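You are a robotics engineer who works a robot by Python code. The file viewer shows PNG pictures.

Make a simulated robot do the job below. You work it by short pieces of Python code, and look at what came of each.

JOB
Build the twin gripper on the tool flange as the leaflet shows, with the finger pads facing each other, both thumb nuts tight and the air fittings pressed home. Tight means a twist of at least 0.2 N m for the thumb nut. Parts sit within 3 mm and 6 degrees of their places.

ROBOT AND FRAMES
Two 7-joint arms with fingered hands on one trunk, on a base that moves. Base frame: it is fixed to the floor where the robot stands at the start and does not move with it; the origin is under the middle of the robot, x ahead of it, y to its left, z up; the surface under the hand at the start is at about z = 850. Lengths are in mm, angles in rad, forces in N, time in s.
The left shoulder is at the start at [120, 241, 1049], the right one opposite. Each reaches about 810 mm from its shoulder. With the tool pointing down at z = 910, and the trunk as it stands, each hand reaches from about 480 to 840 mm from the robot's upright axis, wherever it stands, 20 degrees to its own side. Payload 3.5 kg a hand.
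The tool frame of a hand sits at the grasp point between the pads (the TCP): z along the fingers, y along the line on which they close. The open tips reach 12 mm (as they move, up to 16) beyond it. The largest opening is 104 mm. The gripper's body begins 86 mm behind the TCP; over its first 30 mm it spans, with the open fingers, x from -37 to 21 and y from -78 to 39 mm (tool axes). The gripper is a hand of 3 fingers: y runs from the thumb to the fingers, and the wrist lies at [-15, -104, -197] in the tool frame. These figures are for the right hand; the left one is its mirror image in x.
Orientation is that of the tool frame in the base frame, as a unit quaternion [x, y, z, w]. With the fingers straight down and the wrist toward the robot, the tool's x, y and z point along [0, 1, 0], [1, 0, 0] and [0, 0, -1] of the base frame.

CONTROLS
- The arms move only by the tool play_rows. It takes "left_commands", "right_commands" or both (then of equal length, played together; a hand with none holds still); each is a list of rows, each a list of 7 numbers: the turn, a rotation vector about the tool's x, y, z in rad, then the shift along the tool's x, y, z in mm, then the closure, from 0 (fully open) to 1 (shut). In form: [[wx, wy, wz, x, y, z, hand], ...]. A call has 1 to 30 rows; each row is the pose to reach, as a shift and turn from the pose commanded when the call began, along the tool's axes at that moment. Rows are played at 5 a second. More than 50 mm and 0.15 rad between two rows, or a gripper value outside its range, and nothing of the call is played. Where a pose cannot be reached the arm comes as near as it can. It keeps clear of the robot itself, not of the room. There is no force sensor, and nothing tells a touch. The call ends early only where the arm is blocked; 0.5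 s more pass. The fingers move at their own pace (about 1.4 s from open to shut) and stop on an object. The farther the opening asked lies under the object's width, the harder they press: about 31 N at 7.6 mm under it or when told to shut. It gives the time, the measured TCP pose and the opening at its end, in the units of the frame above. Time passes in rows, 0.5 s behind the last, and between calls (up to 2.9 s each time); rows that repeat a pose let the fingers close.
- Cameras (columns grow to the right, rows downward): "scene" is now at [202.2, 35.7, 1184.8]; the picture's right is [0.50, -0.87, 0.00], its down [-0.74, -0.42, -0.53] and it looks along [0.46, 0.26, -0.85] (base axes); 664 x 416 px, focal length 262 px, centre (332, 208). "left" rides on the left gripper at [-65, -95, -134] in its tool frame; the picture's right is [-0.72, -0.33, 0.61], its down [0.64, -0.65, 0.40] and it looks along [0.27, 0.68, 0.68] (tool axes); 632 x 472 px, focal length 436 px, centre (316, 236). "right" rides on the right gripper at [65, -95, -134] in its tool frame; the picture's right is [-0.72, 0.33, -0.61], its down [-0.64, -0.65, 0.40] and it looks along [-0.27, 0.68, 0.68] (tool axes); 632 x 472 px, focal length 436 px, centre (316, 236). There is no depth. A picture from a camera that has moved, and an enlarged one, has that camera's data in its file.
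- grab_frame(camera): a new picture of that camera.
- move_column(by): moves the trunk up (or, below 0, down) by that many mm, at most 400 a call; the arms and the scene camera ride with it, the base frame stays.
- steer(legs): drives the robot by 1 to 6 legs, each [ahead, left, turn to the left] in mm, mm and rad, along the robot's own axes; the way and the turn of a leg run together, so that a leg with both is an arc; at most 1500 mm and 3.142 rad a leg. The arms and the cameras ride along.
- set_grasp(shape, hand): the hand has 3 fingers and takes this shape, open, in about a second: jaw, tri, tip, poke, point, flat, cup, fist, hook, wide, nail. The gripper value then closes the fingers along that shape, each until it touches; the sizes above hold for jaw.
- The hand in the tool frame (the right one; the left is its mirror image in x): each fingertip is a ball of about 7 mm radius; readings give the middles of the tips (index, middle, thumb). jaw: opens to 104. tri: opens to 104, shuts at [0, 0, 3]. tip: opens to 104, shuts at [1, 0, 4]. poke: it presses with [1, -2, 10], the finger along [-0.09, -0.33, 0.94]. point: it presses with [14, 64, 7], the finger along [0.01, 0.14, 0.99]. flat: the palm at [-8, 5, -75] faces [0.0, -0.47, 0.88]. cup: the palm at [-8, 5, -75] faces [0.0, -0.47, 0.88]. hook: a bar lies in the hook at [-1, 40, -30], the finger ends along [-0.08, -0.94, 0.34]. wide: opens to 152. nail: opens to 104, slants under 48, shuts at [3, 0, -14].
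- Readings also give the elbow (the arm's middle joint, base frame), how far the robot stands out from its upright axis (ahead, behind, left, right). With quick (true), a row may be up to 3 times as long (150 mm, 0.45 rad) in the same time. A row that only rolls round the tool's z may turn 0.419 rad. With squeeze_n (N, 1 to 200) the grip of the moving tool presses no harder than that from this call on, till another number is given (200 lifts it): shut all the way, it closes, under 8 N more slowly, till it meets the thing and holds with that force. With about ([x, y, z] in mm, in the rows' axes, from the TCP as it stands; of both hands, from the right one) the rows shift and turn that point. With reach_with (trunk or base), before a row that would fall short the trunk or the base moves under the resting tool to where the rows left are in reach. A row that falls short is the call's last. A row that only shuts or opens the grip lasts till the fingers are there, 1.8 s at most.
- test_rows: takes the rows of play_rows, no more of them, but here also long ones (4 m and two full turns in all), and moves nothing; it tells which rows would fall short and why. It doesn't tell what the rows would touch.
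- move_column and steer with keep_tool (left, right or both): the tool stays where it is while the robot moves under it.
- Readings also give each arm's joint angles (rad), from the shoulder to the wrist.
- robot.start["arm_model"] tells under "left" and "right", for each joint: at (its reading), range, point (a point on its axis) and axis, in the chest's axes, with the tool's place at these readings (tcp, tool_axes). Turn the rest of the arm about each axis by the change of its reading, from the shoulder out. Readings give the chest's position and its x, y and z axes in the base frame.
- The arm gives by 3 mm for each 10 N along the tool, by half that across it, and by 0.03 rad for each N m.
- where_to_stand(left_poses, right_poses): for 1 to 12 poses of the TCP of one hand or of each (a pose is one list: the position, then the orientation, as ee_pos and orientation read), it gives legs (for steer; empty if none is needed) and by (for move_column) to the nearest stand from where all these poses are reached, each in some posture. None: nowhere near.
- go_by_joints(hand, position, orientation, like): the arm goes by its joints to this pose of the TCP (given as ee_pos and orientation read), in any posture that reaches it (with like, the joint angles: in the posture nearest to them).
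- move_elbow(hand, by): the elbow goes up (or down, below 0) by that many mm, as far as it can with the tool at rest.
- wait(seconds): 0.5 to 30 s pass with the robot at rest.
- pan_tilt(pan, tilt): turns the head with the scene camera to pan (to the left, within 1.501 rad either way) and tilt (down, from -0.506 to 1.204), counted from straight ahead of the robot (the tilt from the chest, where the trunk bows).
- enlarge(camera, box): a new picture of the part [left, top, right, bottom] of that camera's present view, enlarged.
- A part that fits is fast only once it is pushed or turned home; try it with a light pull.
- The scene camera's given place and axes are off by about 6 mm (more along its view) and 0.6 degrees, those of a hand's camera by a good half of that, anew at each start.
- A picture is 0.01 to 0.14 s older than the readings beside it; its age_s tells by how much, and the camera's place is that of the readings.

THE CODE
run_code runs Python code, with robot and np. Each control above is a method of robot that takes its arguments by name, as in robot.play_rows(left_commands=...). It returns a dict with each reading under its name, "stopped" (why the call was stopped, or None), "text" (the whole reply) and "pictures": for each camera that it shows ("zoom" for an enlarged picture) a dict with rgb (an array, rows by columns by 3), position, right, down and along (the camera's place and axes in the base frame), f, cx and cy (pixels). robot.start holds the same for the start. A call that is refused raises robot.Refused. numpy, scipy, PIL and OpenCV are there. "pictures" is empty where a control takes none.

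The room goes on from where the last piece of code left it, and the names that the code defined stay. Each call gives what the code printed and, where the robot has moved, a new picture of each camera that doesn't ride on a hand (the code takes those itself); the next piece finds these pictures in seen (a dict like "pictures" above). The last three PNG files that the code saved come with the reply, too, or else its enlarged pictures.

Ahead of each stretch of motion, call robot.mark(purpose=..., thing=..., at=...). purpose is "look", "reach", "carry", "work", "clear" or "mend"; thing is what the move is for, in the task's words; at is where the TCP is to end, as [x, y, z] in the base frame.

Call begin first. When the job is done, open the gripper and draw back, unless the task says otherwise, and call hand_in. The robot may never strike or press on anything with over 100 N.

Request:
begin()

```text
The code runs in /workdir/runs/start0.
time: 0.0
left_ee_pos: [455.7, 289.9, 1146.7]
left_orientation: [0.707, 0.707, 0.0, 0.0]
left_finger_gap: 103.7
left_shape: jaw
left_fingertips: [[-6.2, 58.5, 3.0], [11.1, 58.4, 4.0], [0.2, -58.7, 1.8]]
left_joint angles: [2.281, 1.004, -0.96, 1.922, 1.606, -2.011, 0.888]
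left_elbow: [277.6, 483.4, 1140.7]
right_ee_pos: [531.9, -98.6, 1186.8]
right_orientation: [0.707, 0.707, -0.001, -0.001]
right_finger_gap: 103.6
right_shape: jaw
right_fingertips: [[6.0, 58.7, 2.9], [-11.0, 59.1, 3.8], [0.0, -58.7, 2.4]]
right_joint angles: [2.347, 0.337, -1.052, 1.447, 1.351, -2.011, 1.023]
right_elbow: [371.2, -318.2, 1200.3]
trunk travel left (down, up): [-149.0, 605.0]
robot x, y, heading: [0.4, 1.0, -0.006]
stands out: [609.0, 240.0, 557.0, 392.0]
chest position: [101.2, 0.6, 1053.8]
chest axes: [[0.9601, 0.0, -0.2795], [0.0, 1.0, 0.0], [0.2795, 0.0, 0.9601]]
head pan, tilt: [0.518, 1.011]
at 0 s; pictures: scene
```

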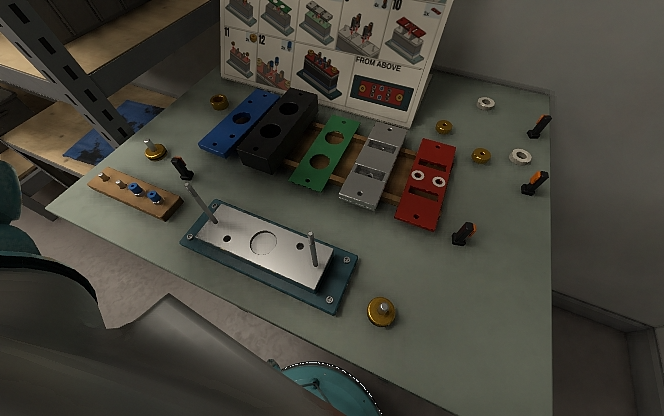

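```python
import json, numpy as np
from PIL import Image
print(robot.start.keys())
print(robot.start['text'] if 'text' in robot.start else '')
print(json.dumps(robot.start['arm_model'],default=lambda o:np.asarray(o).tolist()))
p=robot.start['pictures']['scene']
print({k:(v if k!='rgb' else v.shape) for k,v in p.items()})
r=robot.enlarge(camera='scene',box=[210,0,450,130])
print(r['text'])
print({k:(v if k!='rgb' else v.shape) for k,v in r['pictures']['zoom'].items()})
```

```text
dict_keys(['stopped', 'text', 'time', 'left_ee_pos', 'left_orientation', 'left_finger_gap', 'left_shape', 'left_fingertips', 'left_joint angles', 'left_elbow', 'right_ee_pos', 'right_orientation', 'right_finger_gap', 'right_shape', 'right_fingertips', 'right_joint angles', 'right_elbow', 'trunk travel left (down, up)', 'robot x, y, heading', 'stands out', 'chest position', 'chest axes', 'head pan, tilt', 'pictures', 'arm_model'])
time: 0.0
left_ee_pos: [455.7, 289.9, 1146.7]
left_orientation: [0.707, 0.707, 0.0, 0.0]
left_finger_gap: 103.7
left_shape: jaw
left_fingertips: [[-6.2, 58.5, 3.0], [11.1, 58.4, 4.0], [0.2, -58.7, 1.8]]
left_joint angles: [2.281, 1.004, -0.96, 1.922, 1.606, -2.011, 0.888]
left_elbow: [277.6, 483.4, 1140.7]
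right_ee_pos: [531.9, -98.6, 1186.8]
right_orientation: [0.707, 0.707, -0.001, -0.001]
right_finger_gap: 103.6
right_shape: jaw
right_fingertips: [[6.0, 58.7, 2.9], [-11.0, 59.1, 3.8], [0.0, -58.7, 2.4]]
right_joint angles: [2.347, 0.337, -1.052, 1.447, 1.351, -2.011, 1.023]
right_elbow: [371.2, -318.2, 1200.3]
trunk travel left (down, up): [-149.0, 605.0]
robot x, y, heading: [0.4, 1.0, -0.006]
stands out: [609.0, 240.0, 557.0, 392.0]
chest position: [101.2, 0.6, 1053.8]
chest axes: [[0.9601, 0.0, -0.2795], [0.0, 1.0, 0.0], [0.2795, 0.0, 0.9601]]
head pan, tilt: [0.518, 1.011]
{"left": {"at": [2.28045, 1.00391, -0.95923, 1.92108, 1.60483, -2.0101, 0.88872], "range": [[-1.15192, 2.96706], [-0.40143, 2.56563], [-2.56563, 2.56563], [0.03491, 2.51327], [-2.86234, 2.86234], [-2.00713, 2.00713], [-3.00197, 3.00197]], "point": [[20.0, 173.5, 0.0], [20.0, 240.5, 0.0], [56.9, 316.8, 31.7], [147.2, 482.3, 131.0], [159.7, 438.1, 212.6], [159.9, 305.1, 347.3], [204.0, 305.1, 314.3]], "axis": [[0.0, -1.0, 0.0], [-0.6516, 0.0, 0.7586], [-0.4074, -0.8436, -0.3499], [0.9009, -0.3083, -0.3056], [-0.001, 0.7026, -0.7116], [-0.4646, -0.6305, -0.6218], [-0.8011, -0.0001, 0.5986]], "slides": [false, false, false, false, false, false, false], "tcp": [315.3, 290.1, 187.1], "tool_axes": [[-0.0001, 1.0, -0.0001], [0.9601, 0.0002, 0.2795], [0.2795, 0.0, -0.9601]]}, "right": {"at": [2.34817, 0.33667, -1.05261, 1.44653, 1.35158, -2.00992, 1.02224], "range": [[-1.15192, 2.96706], [-0.40143, 2.56563], [-2.56563, 2.56563], [0.03491, 2.51327], [-2.86234, 2.86234], [-2.00713, 2.00713], [-3.00197, 3.00197]], "point": [[20.0, -173.5, 0.0], [20.0, -240.5, 0.0], [80.9, -270.4, 59.9], [218.8, -316.6, 215.6], [233.3, -260.1, 288.8], [222.2, -113.8, 408.5], [266.3, -113.8, 375.6]], "axis": [[0.0, -1.0, 0.0],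 [0.7014, 0.0, -0.7127], [0.6727, -0.3303, 0.662], [-0.7259, -0.4676, 0.5044], [-0.0584, 0.7726, 0.6321], [0.511, -0.5208, 0.6838], [0.801, 0.0, -0.5986]], "slides": [false, false, false, false, false, false, false], "tcp": [377.6, -98.8, 248.3], "tool_axes": [[-0.0005, 1.0, -0.0007], [0.9602, 0.0006, 0.2795], [0.2795, -0.0005, -0.9602]]}}
{'position': array([ 202.2,   35.7, 1184.8]), 'right': array([ 0.4961, -0.8683,  0.    ]), 'down': array([-0.7354, -0.4201, -0.5317]), 'along': array([ 0.4617,  0.2638, -0.8469]), 'f': 262.3, 'cx': 332.0, 'cy': 208.0, 'age_s': 0.04, 'rgb': (416, 664, 3)}
2.77 times; it has an f, cx and cy of its own
{'position': array([ 202.2,   35.7, 1184.8]), 'right': array([ 0.4961, -0.8683,  0.    ]), 'down': array([-0.7354, -0.4201, -0.5317]), 'along': array([ 0.4617,  0.2638, -0.8469]), 'f': 725.7, 'cx': 337.5, 'cy': 575.5, 'age_s': 0.04, 'rgb': (416, 664, 3)}
at 0 s; pictures: 002_zoom.png
```

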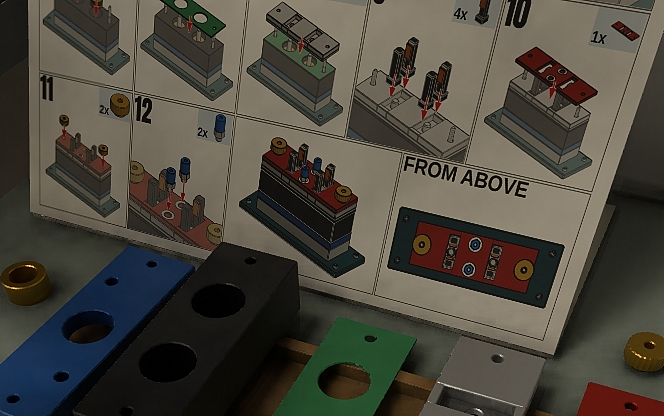

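```python
robot.mark(purpose="look", thing="leaflet", at=[455.7,289.9,1146.7])
r=robot.pan_tilt(pan=0.518,tilt=0.55)
print(r['text'])
```

```text
time: 1.3
left_ee_pos: [455.7, 289.9, 1146.7]
left_orientation: [0.707, 0.707, 0.0, 0.0]
left_finger_gap: 103.7
left_shape: jaw
left_fingertips: [[-6.2, 58.5, 3.0], [11.1, 58.4, 4.0], [0.2, -58.7, 1.8]]
left_joint angles: [2.281, 1.004, -0.96, 1.922, 1.606, -2.011, 0.888]
left_elbow: [277.6, 483.4, 1140.7]
right_ee_pos: [531.9, -98.6, 1186.8]
right_orientation: [0.707, 0.707, -0.001, -0.001]
right_finger_gap: 103.6
right_shape: jaw
right_fingertips: [[6.0, 58.7, 2.9], [-11.0, 59.1, 3.8], [0.0, -58.7, 2.4]]
right_joint angles: [2.347, 0.337, -1.052, 1.447, 1.351, -2.011, 1.023]
right_elbow: [371.2, -318.2, 1200.3]
trunk travel left (down, up): [-149.0, 605.0]
robot x, y, heading: [0.4, 1.0, -0.006]
stands out: [609.0, 240.0, 557.0, 392.0]
chest position: [101.2, 0.6, 1053.8]
chest axes: [[0.9601, 0.0, -0.2795], [0.0, 1.0, 0.0], [0.2795, 0.0, 0.9601]]
head pan, tilt: [0.518, 0.55]
at 1 s; pictures: scene
```

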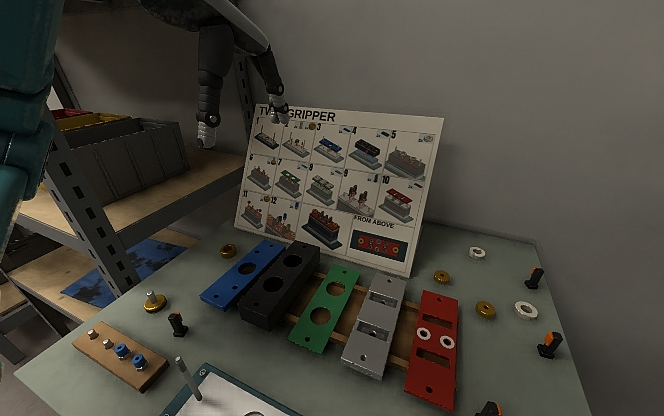

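```python
def zoom(cam,box,name=None):
    r=robot.enlarge(camera=cam,box=box)
    p=r['pictures']['zoom']
    if name: Image.fromarray(p['rgb']).save(name)
    return p
def bright(rgb,g=0.7):
    return (255*(rgb/255.0)**g).astype(np.uint8)
def save(p,name,scale=1,g=0.75):
    im=Image.fromarray(bright(p['rgb'],g))
    if scale!=1: im=im.resize((int(im.width*scale),int(im.height*scale)),Image.LANCZOS)
    im.save(name)
S_up=seen['scene']
a=zoom('scene',[244,105,354,174]); save(a,'a.png',2)
b=zoom('scene',[336,116,446,185]); save(b,'b.png',2)
c=zoom('scene',[236,150,346,219]); save(c,'c.png',2)
```

```text
at 1 s; pictures: a.png, b.png, c.png
```

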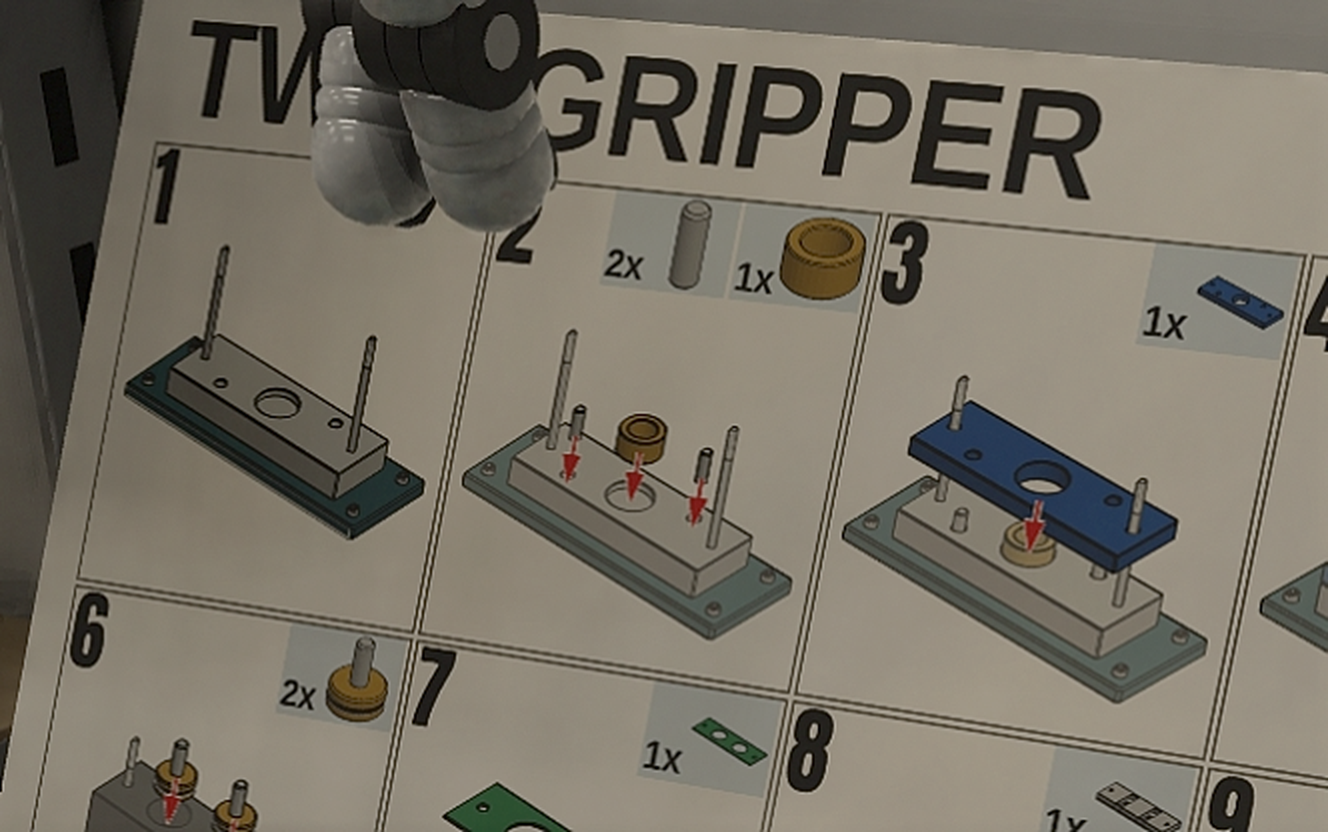

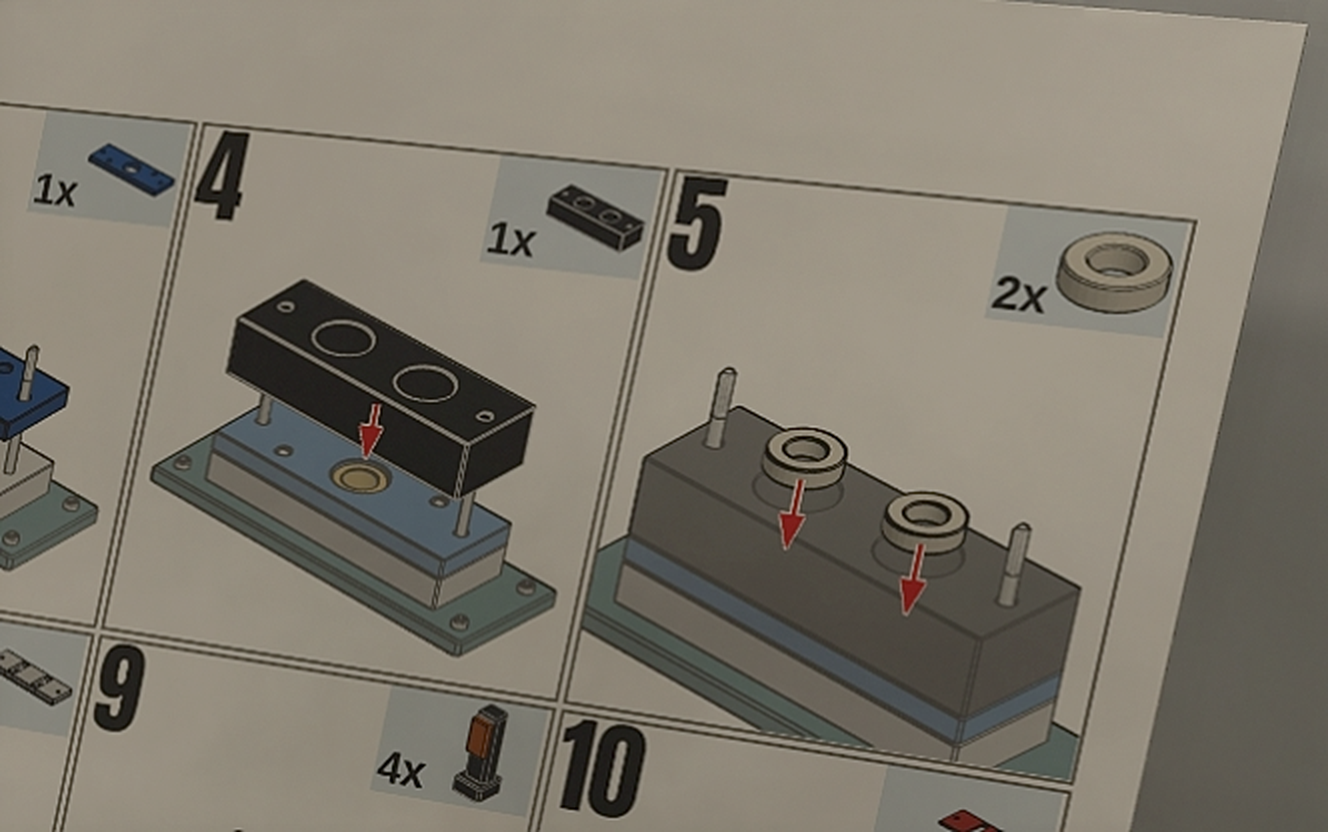

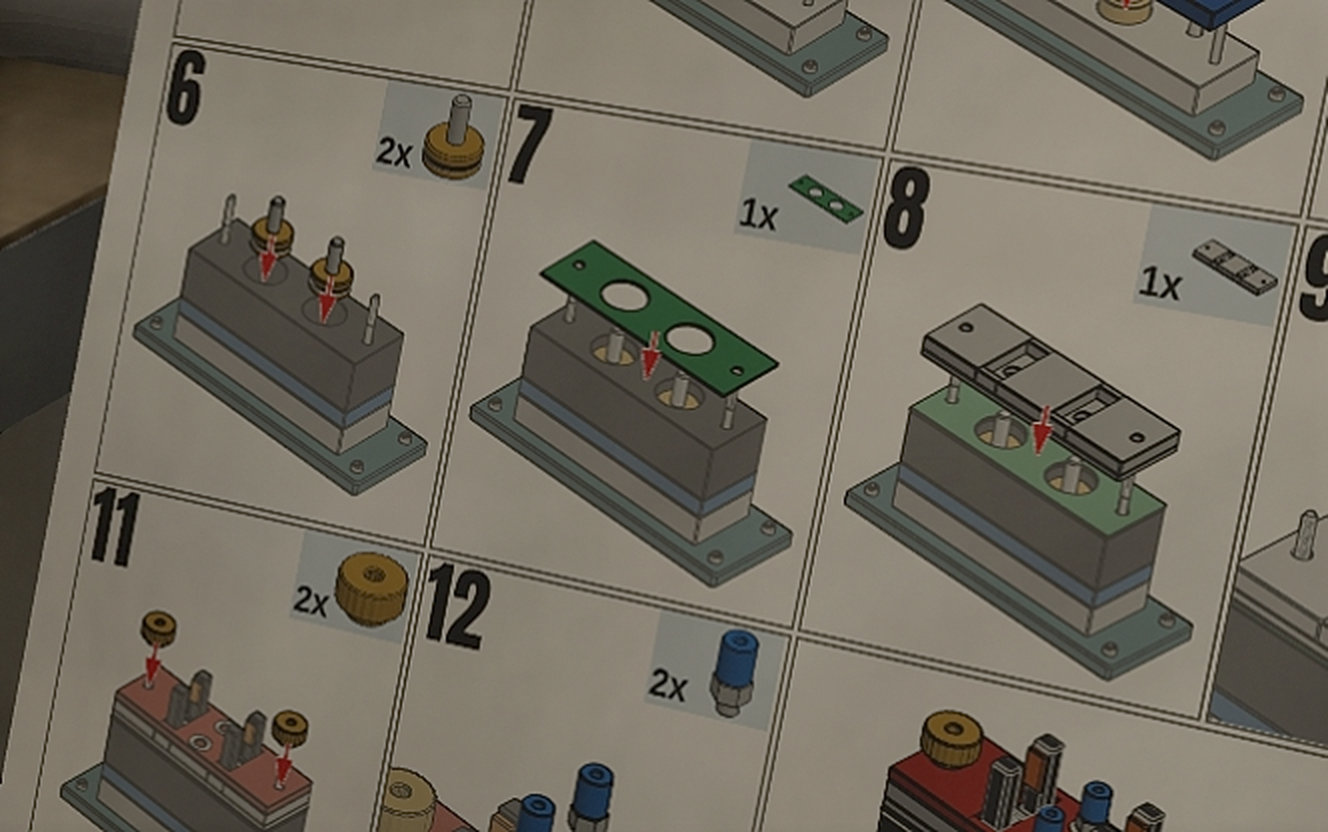

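```python
a=zoom('scene',[326,162,436,231]); save(a,'a.png',2)
b=zoom('scene',[236,185,346,254]); save(b,'b.png',2)
c=zoom('scene',[316,205,426,274]); save(c,'c.png',2)
```

```text
at 1 s; pictures: a.png, b.png, c.png
```

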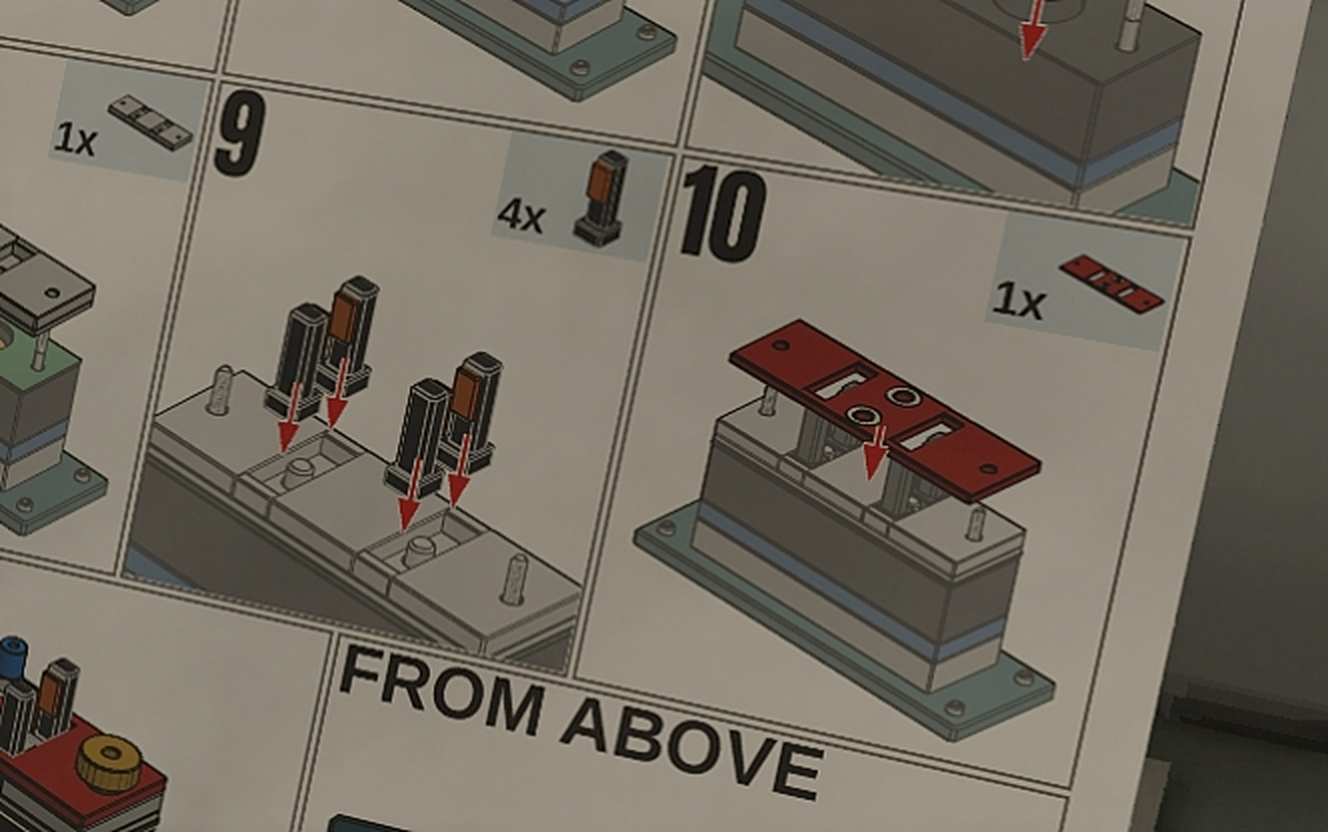

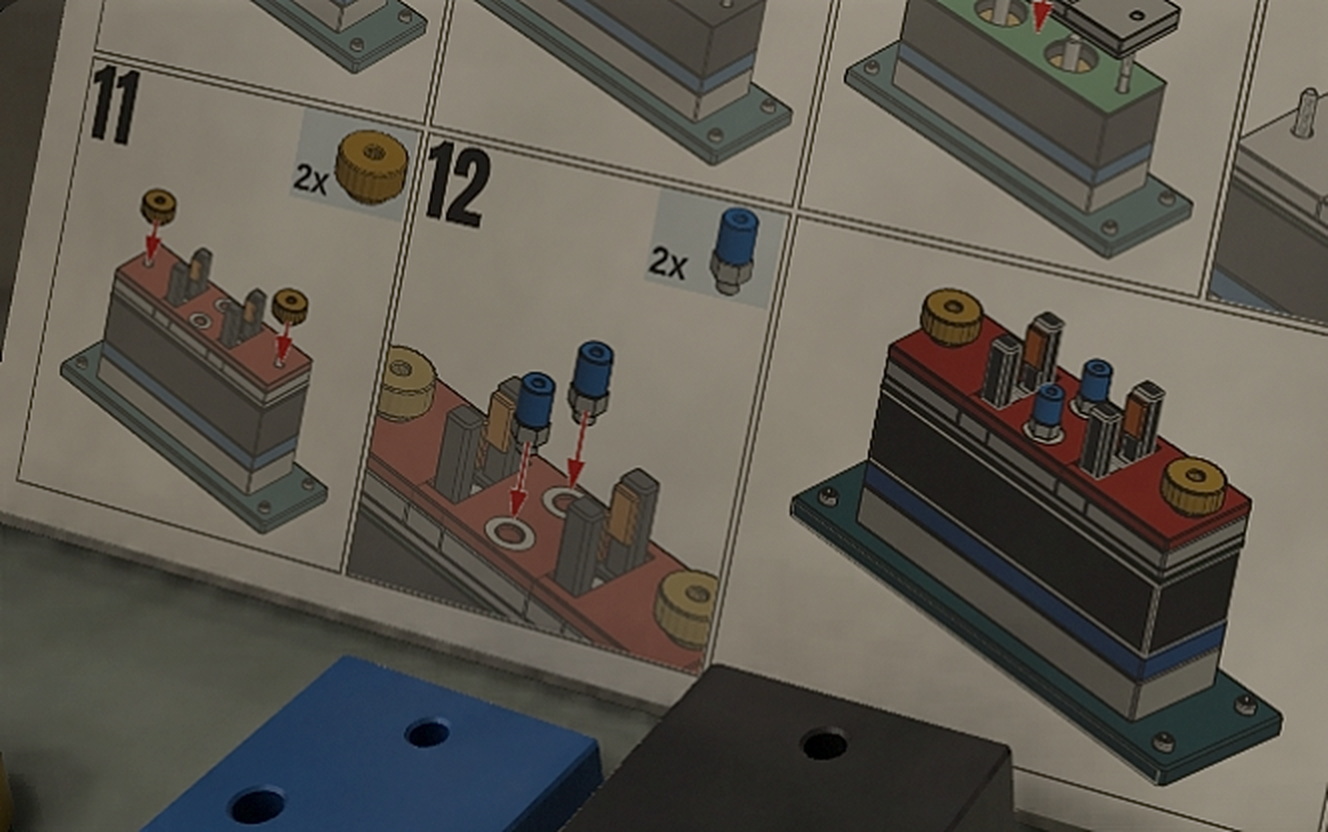

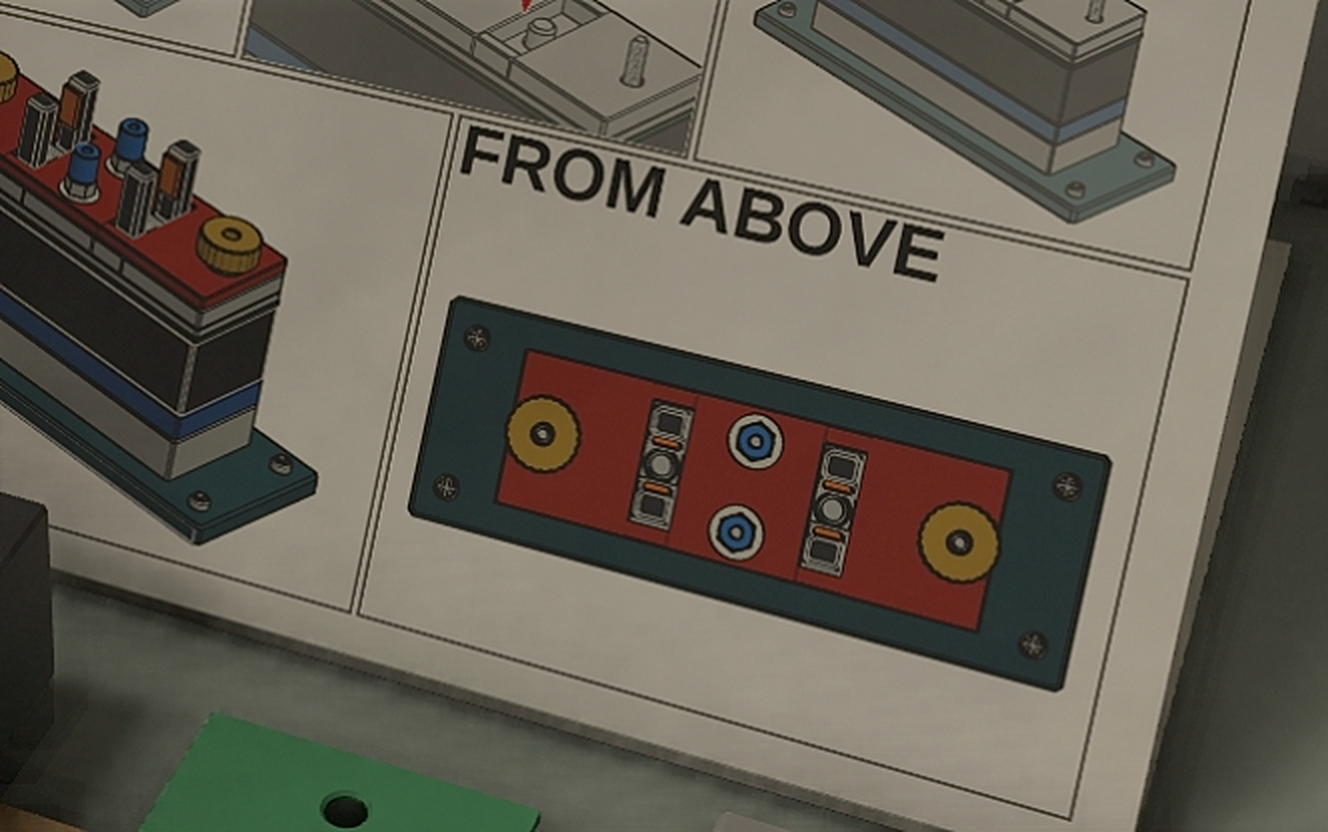

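```python
print({k:(v if k!='rgb' else v.shape) for k,v in S_up.items()})
U={}
U['a']=zoom('scene',[60,270,210,400]); save(U['a'],'a.png',2)
U['b']=zoom('scene',[420,235,580,365]); save(U['b'],'b.png',2)
U['c']=zoom('scene',[190,230,470,416]); save(U['c'],'c.png',2)
```

```text
{'position': array([ 221.9,   47. , 1223.9]), 'right': array([ 0.4961, -0.8683,  0.    ]), 'down': array([-0.4533, -0.259 , -0.8529]), 'along': array([ 0.7406,  0.4231, -0.5221]), 'f': 262.3, 'cx': 332.0, 'cy': 208.0, 'age_s': 0.018, 'rgb': (416, 664, 3)}
at 1 s; pictures: a.png, b.png, c.png
```

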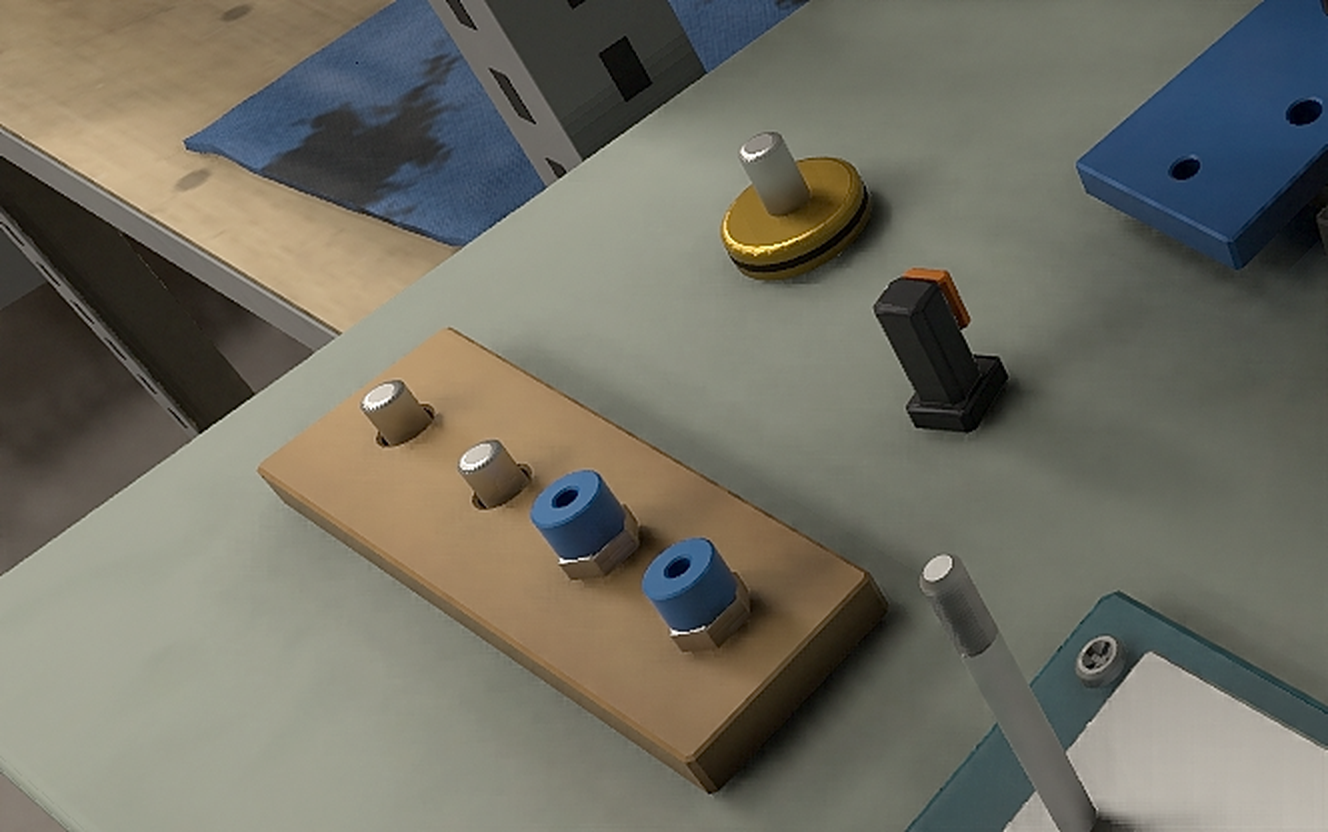

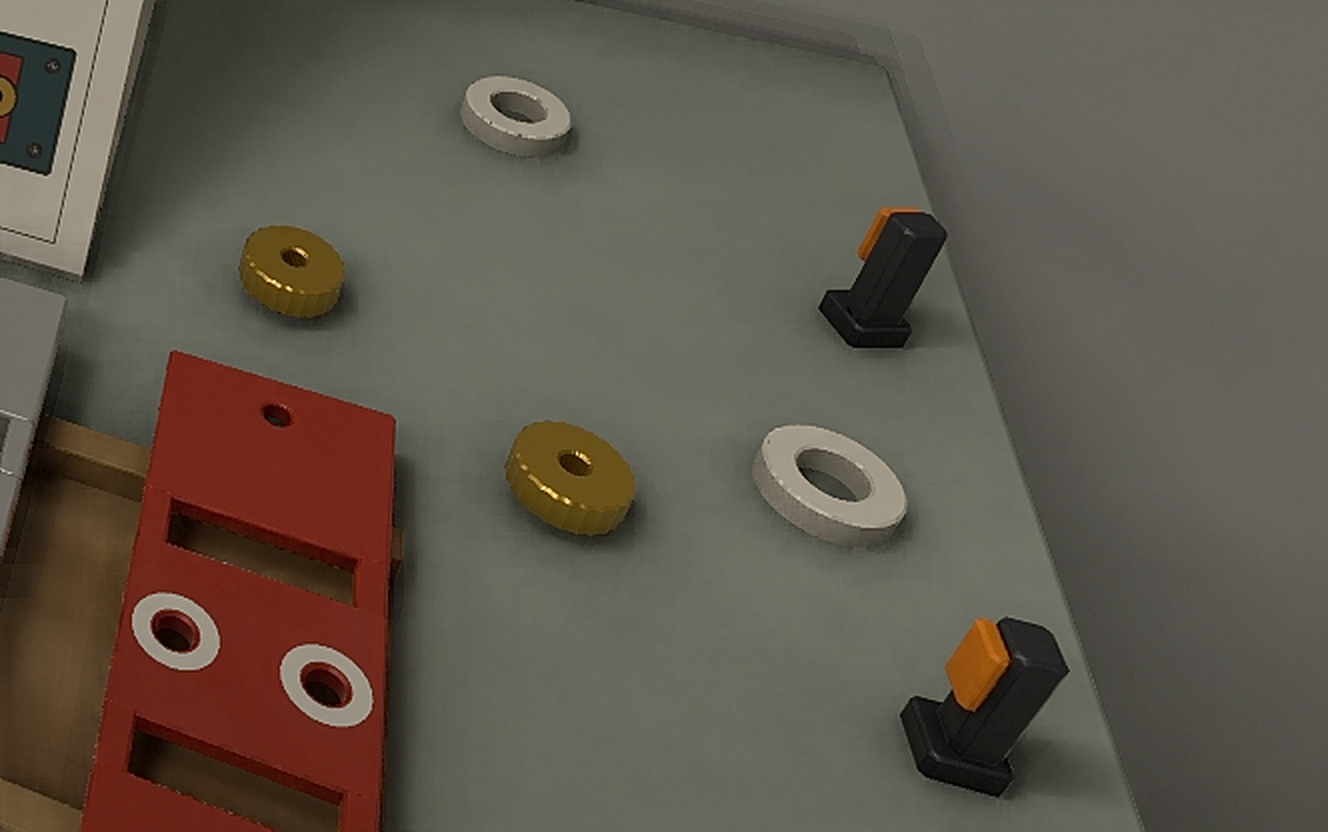

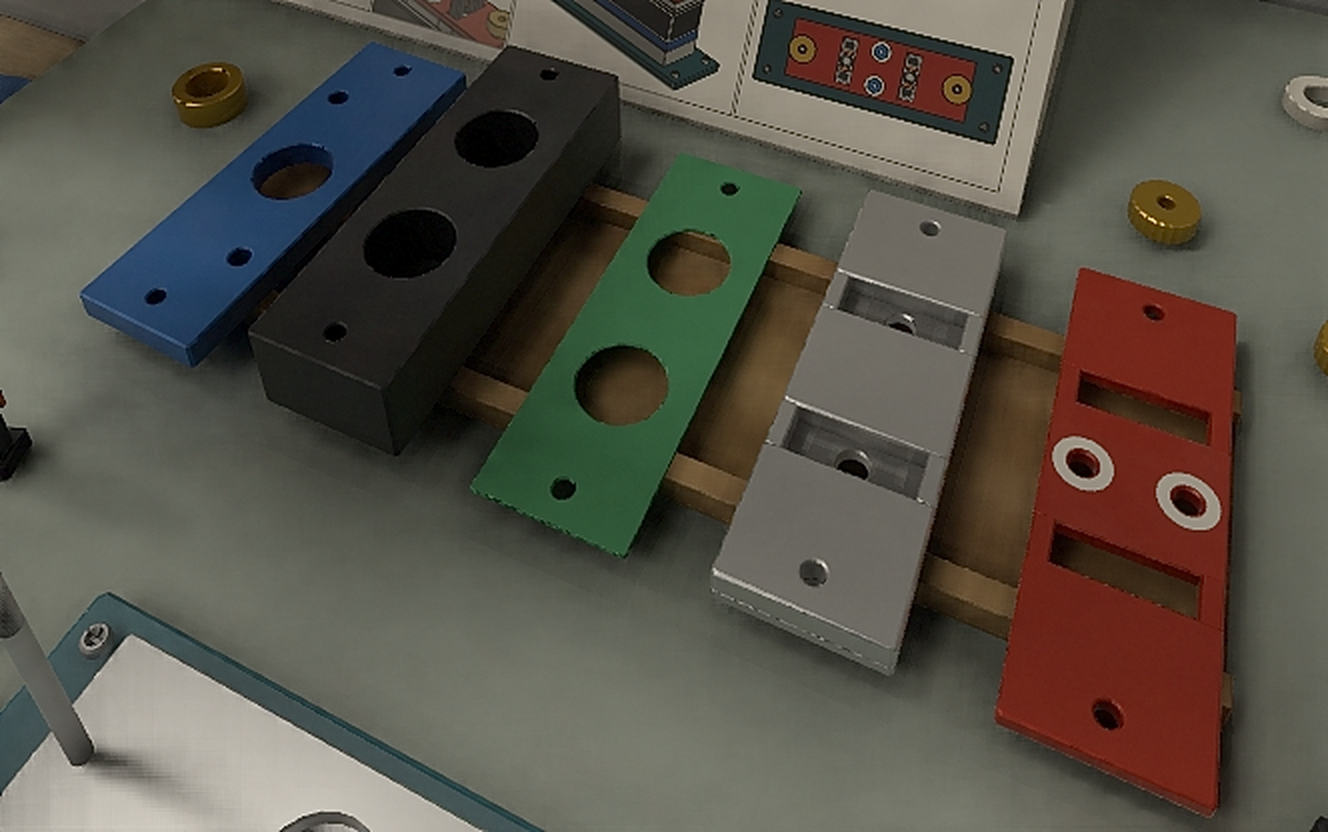

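```python
import pickle,os
def tiles(cam,W,H,x0,y0,x1,y1,w=110,h=69):
    out=[]
    for y in np.arange(y0,y1,h-9):
        for x in np.arange(x0,x1,w-10):
            x=int(min(x,W-w)); y=int(min(y,H-h))
            out.append(zoom(cam,[x,y,x+w,y+h]))
    return out
T_up=tiles('scene',664,416,60,230,580,416)
print(len(T_up))
L0=robot.grab_frame(camera='left')['pictures']['left']; save(L0,'a.png',2)
R0=robot.grab_frame(camera='right')['pictures']['right']; save(R0,'b.png',2)
for p in (L0,R0): print({k:(v if k!='rgb' else v.shape) for k,v in p.items()})
```

```text
24
{'position': array([ 361.2,  224.2, 1279.1]), 'right': array([-0.3253, -0.7198, -0.6132]), 'down': array([-0.653 ,  0.6401, -0.4049]), 'along': array([ 0.6839,  0.2687, -0.6783]), 'f': 435.9, 'cx': 316.0, 'cy': 236.0, 'age_s': 0.037, 'rgb': (472, 632, 3)}
{'position': array([ 436.1,  -32.9, 1320.9]), 'right': array([ 0.3277, -0.7185,  0.6135]), 'down': array([-0.6515, -0.6422, -0.4041]), 'along': array([ 0.6843, -0.2672, -0.6785]), 'f': 435.9, 'cx': 316.0, 'cy': 236.0, 'age_s': 0.049, 'rgb': (472, 632, 3)}
at 1 s; pictures: a.png, b.png
```

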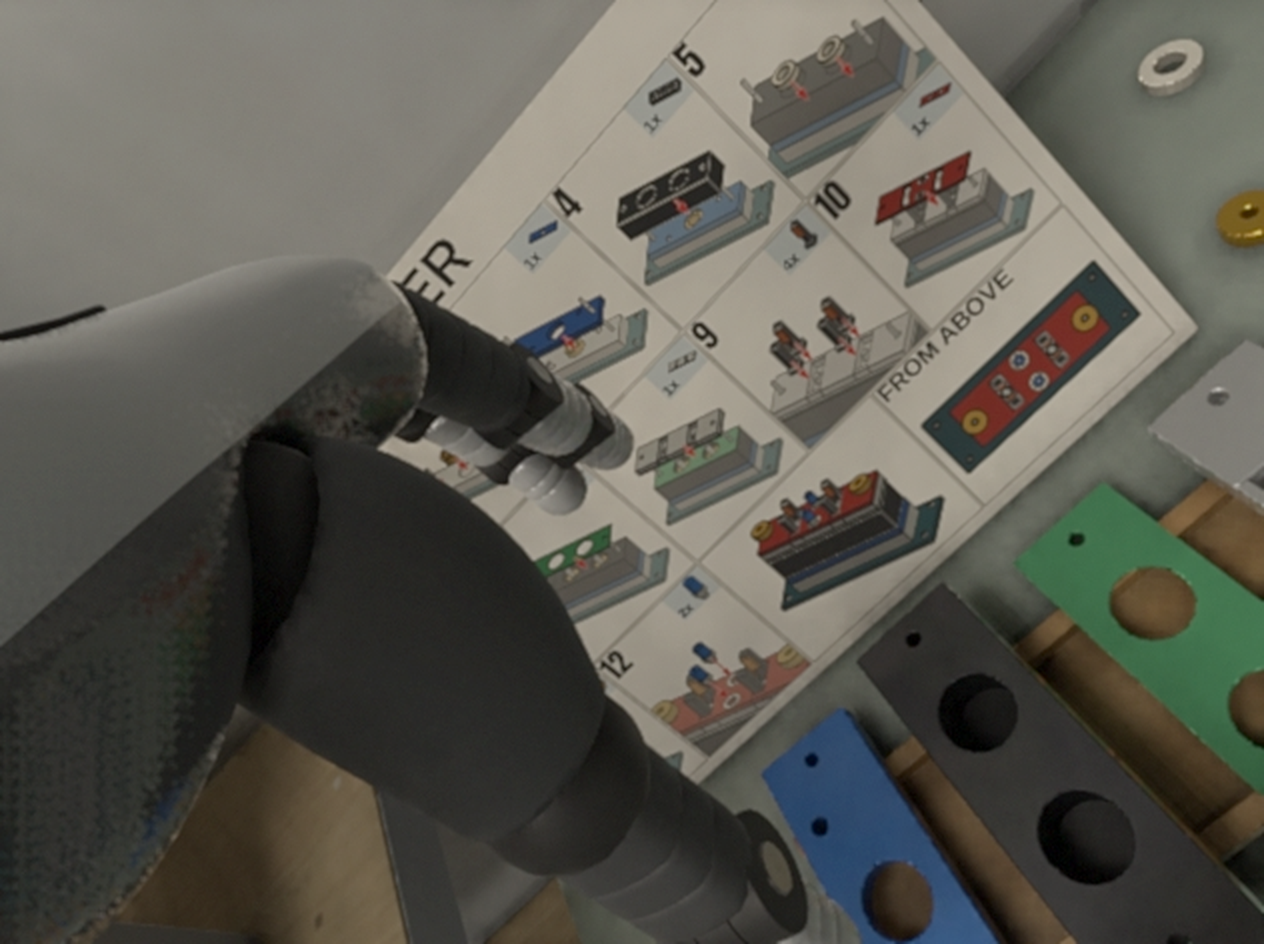

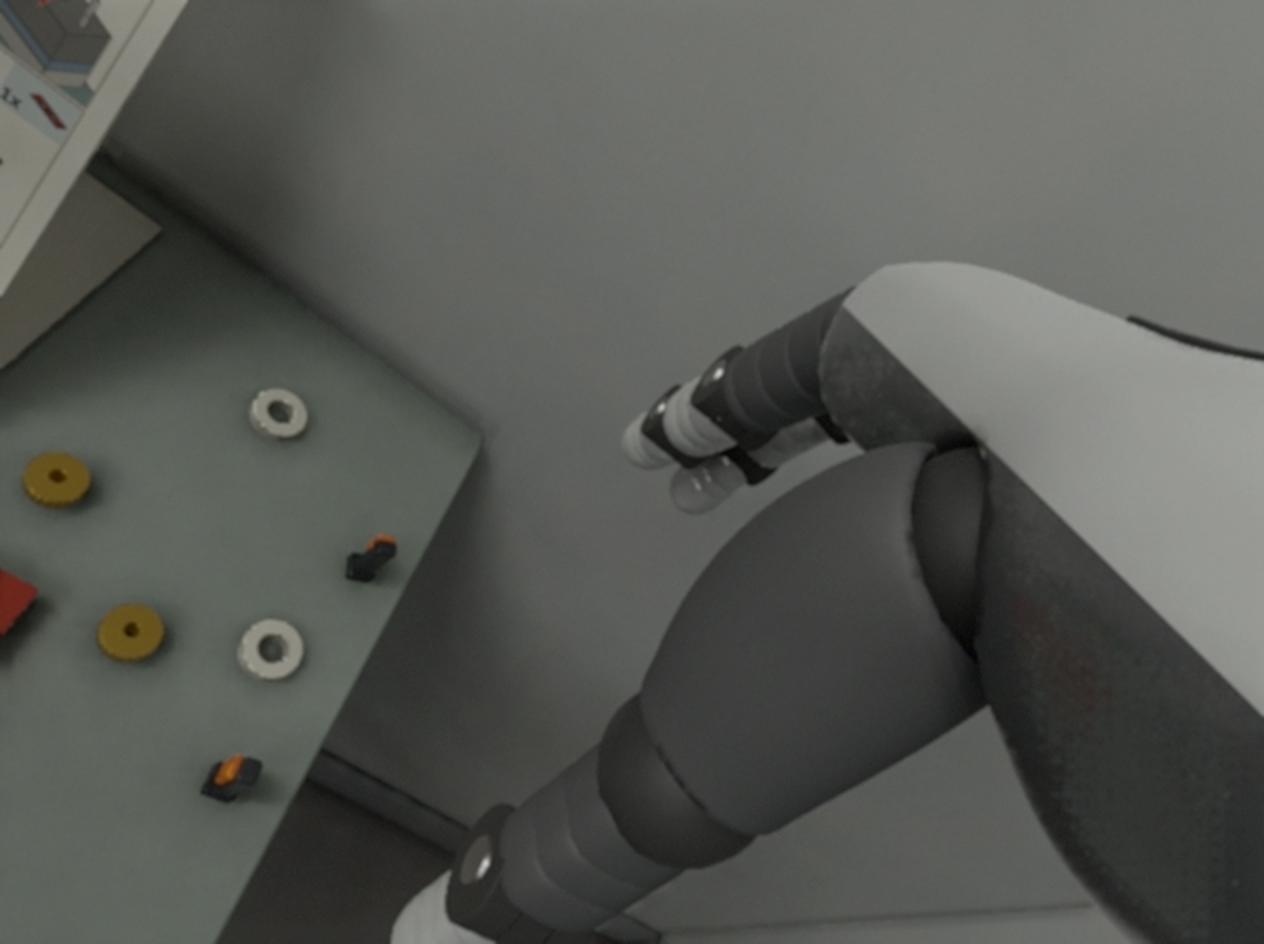

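```python
TL0=tiles('left',632,472,380,0,632,472,w=158,h=118)
TR0=tiles('right',632,472,0,170,220,420,w=158,h=118)
robot.mark(purpose="look", thing="parts on the bench", at=[455.7,289.9,1146.7])
r=robot.pan_tilt(pan=0.518,tilt=1.011)
S0=robot.grab_frame(camera='scene')['pictures']['scene']
print({k:(v if k!='rgb' else v.shape) for k,v in S0.items()})
T0=tiles('scene',664,416,60,70,560,340)
a=zoom('scene',[170,170,370,320]); save(a,'a.png',2)
b=zoom('scene',[330,200,490,340]); save(b,'b.png',2)
```

```text
{'position': array([ 202.2,   35.7, 1184.7]), 'right': array([ 0.4961, -0.8683,  0.    ]), 'down': array([-0.7358, -0.4204, -0.531 ]), 'along': array([ 0.461 ,  0.2634, -0.8474]), 'f': 262.3, 'cx': 332.0, 'cy': 208.0, 'age_s': 0.029, 'rgb': (416, 664, 3)}
at 3 s; pictures: scene, a.png, b.png
```

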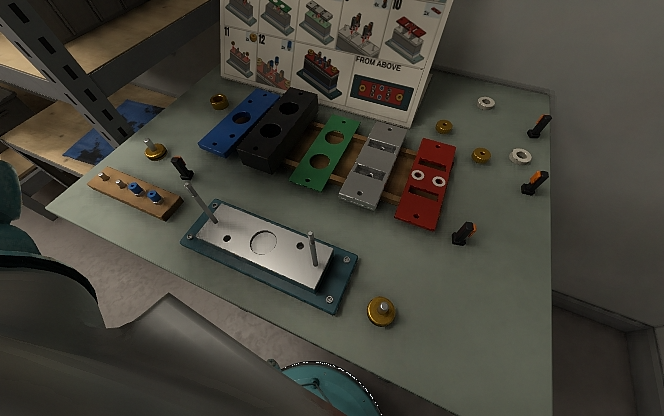

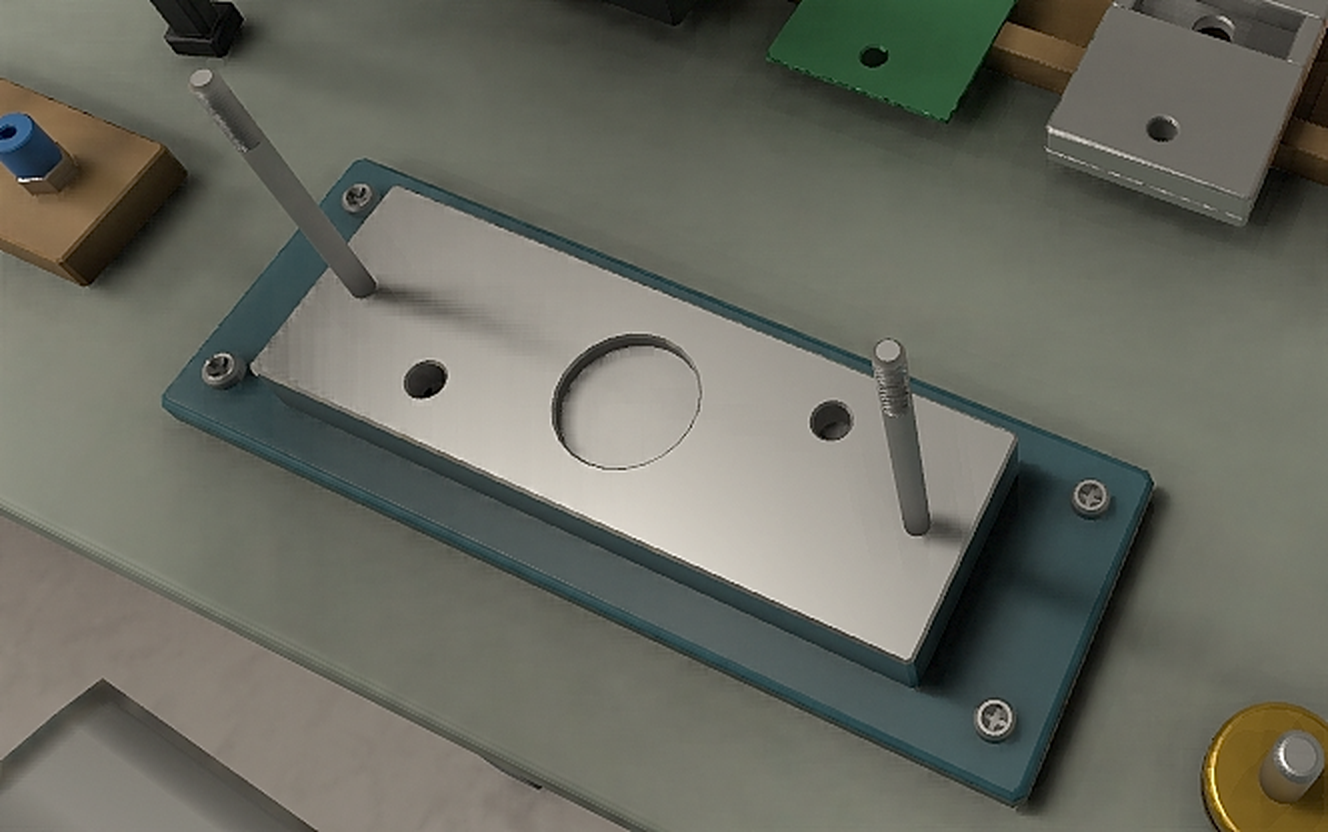

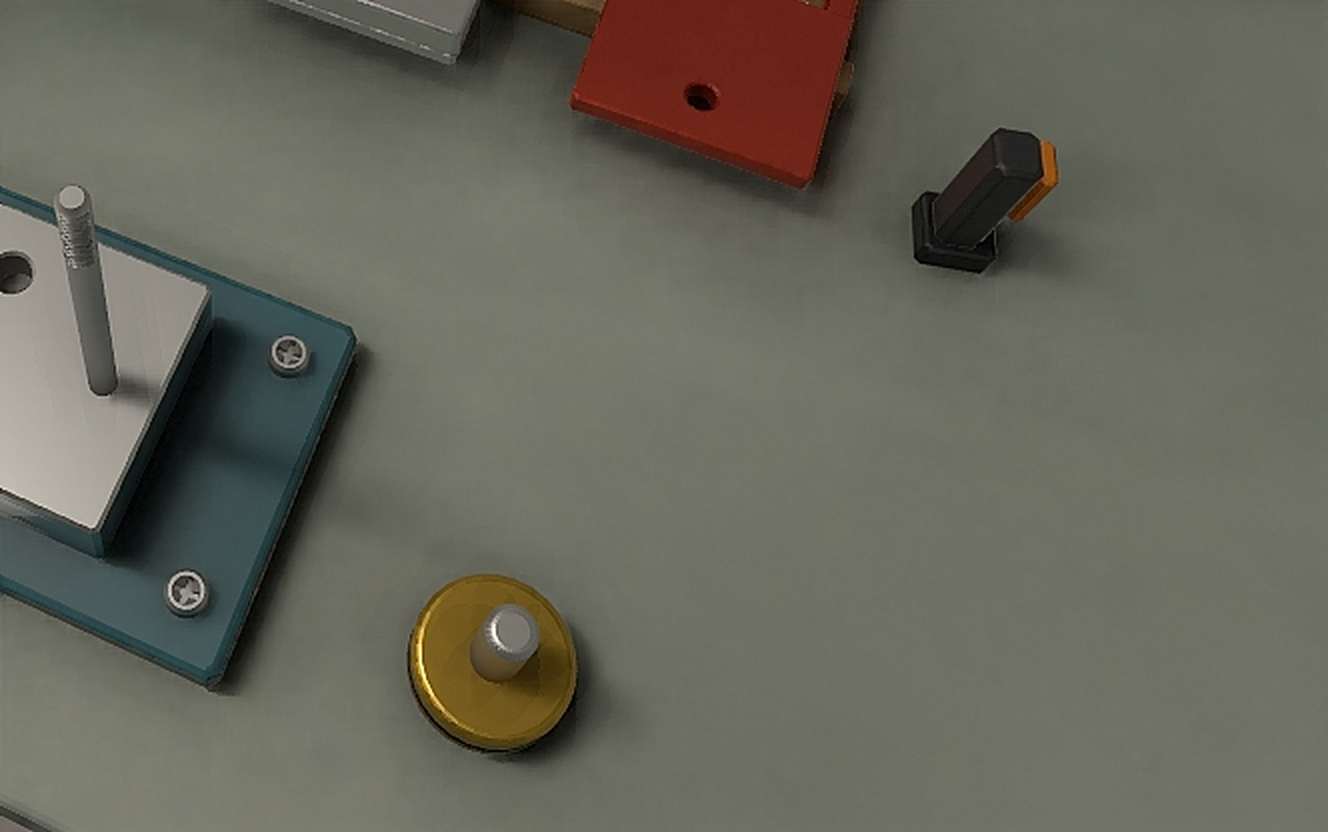

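```python
import cv2
from scipy.spatial.transform import Rotation as Rot
from scipy.optimize import least_squares
from PIL import ImageDraw
def camR(p): 
    M=np.array([p['right'],p['down'],p['along']],float)
    u,s,vt=np.linalg.svd(M); return u@vt
def proj(p,X):
    X=np.asarray(X,float); c=(X-p['position'])@camR(p).T
    return np.stack([p['cx']+p['f']*c[...,0]/c[...,2],p['cy']+p['f']*c[...,1]/c[...,2]],-1)
def ray(p,u,v):
    d=camR(p).T@np.array([(u-p['cx'])/p['f'],(v-p['cy'])/p['f'],1.0]); return np.array(p['position'],float),d/np.linalg.norm(d)
def onz(p,u,v,z):
    o,d=ray(p,u,v); return o+d*(z-o[2])/d[2]
def tri(rays):
    A=np.zeros((3,3));b=np.zeros(3)
    for o,d in rays:
        M=np.eye(3)-np.outer(d,d);A+=M;b+=M@o
    X=np.linalg.solve(A,b)
    return X,[float(np.linalg.norm(np.cross(X-o,d))) for o,d in rays]
def ortho(ps,z,x0,x1,y0,y1,s=2.0):
    # image: up = +x, left = +y ; pixel (c,r) centre -> y=y1-(c+.5)/s ; x=x1-(r+.5)/s
    if isinstance(ps,dict): ps=[ps]
    H=int((x1-x0)*s);W=int((y1-y0)*s)
    cc,rr=np.meshgrid(np.arange(W),np.arange(H))
    X=np.stack([x1-(rr+.5)/s,y1-(cc+.5)/s,np.full(cc.shape,float(z))],-1)
    out=np.zeros((H,W,3),np.uint8);best=np.full((H,W),-1.0)
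    for p in ps:
        uv=proj(p,X);h,w=p['rgb'].shape[:2]
        dep=(X-p['position'])@camR(p)[2]
        m=np.minimum(np.minimum(uv[...,0],w-uv[...,0]),np.minimum(uv[...,1],h-uv[...,1]))
        sc=np.where((m>1)&(dep>0),p['f']+m*0.01,-2)
        if not (sc>best).any(): continue
        im=cv2.remap(p['rgb'],(uv[...,0]-.5).astype(np.float32),(uv[...,1]-.5).astype(np.float32),cv2.INTER_LINEAR)
        k=sc>best;out[k]=im[k];best[k]=sc[k]
    return out
def gridsave(img,name,x0,x1,y0,y1,s,step=50,g=0.7,lines=True):
    im=Image.fromarray(bright(img,g));d=ImageDraw.Draw(im,'RGBA')
    for x in np.arange(np.ceil(x0/step)*step,x1,step):
        r=(x1-x)*s
        if lines: d.line([(0,r),(im.width,r)],fill=(255,255,0,70))
        d.text((2,r),f"{x:.0f}",fill=(255,255,0,255))
    for y in np.arange(np.ceil(y0/step)*step,y1,step):
        c=(y1-y)*s
        if lines: d.line([(c,0),(c,im.height)],fill=(255,255,0,70))
        d.text((c+2,2),f"{y:.0f}",fill=(255,255,0,255))
    im.save(name)
box=(180,720,-150,570)
gridsave(ortho(T0+[S0],850,*box,s=2),'a.png',*box,2)
gridsave(ortho(TL0+TR0,850,*box,s=2),'b.png',*box,2)
```

```text
at 3 s; pictures: a.png, b.png
```

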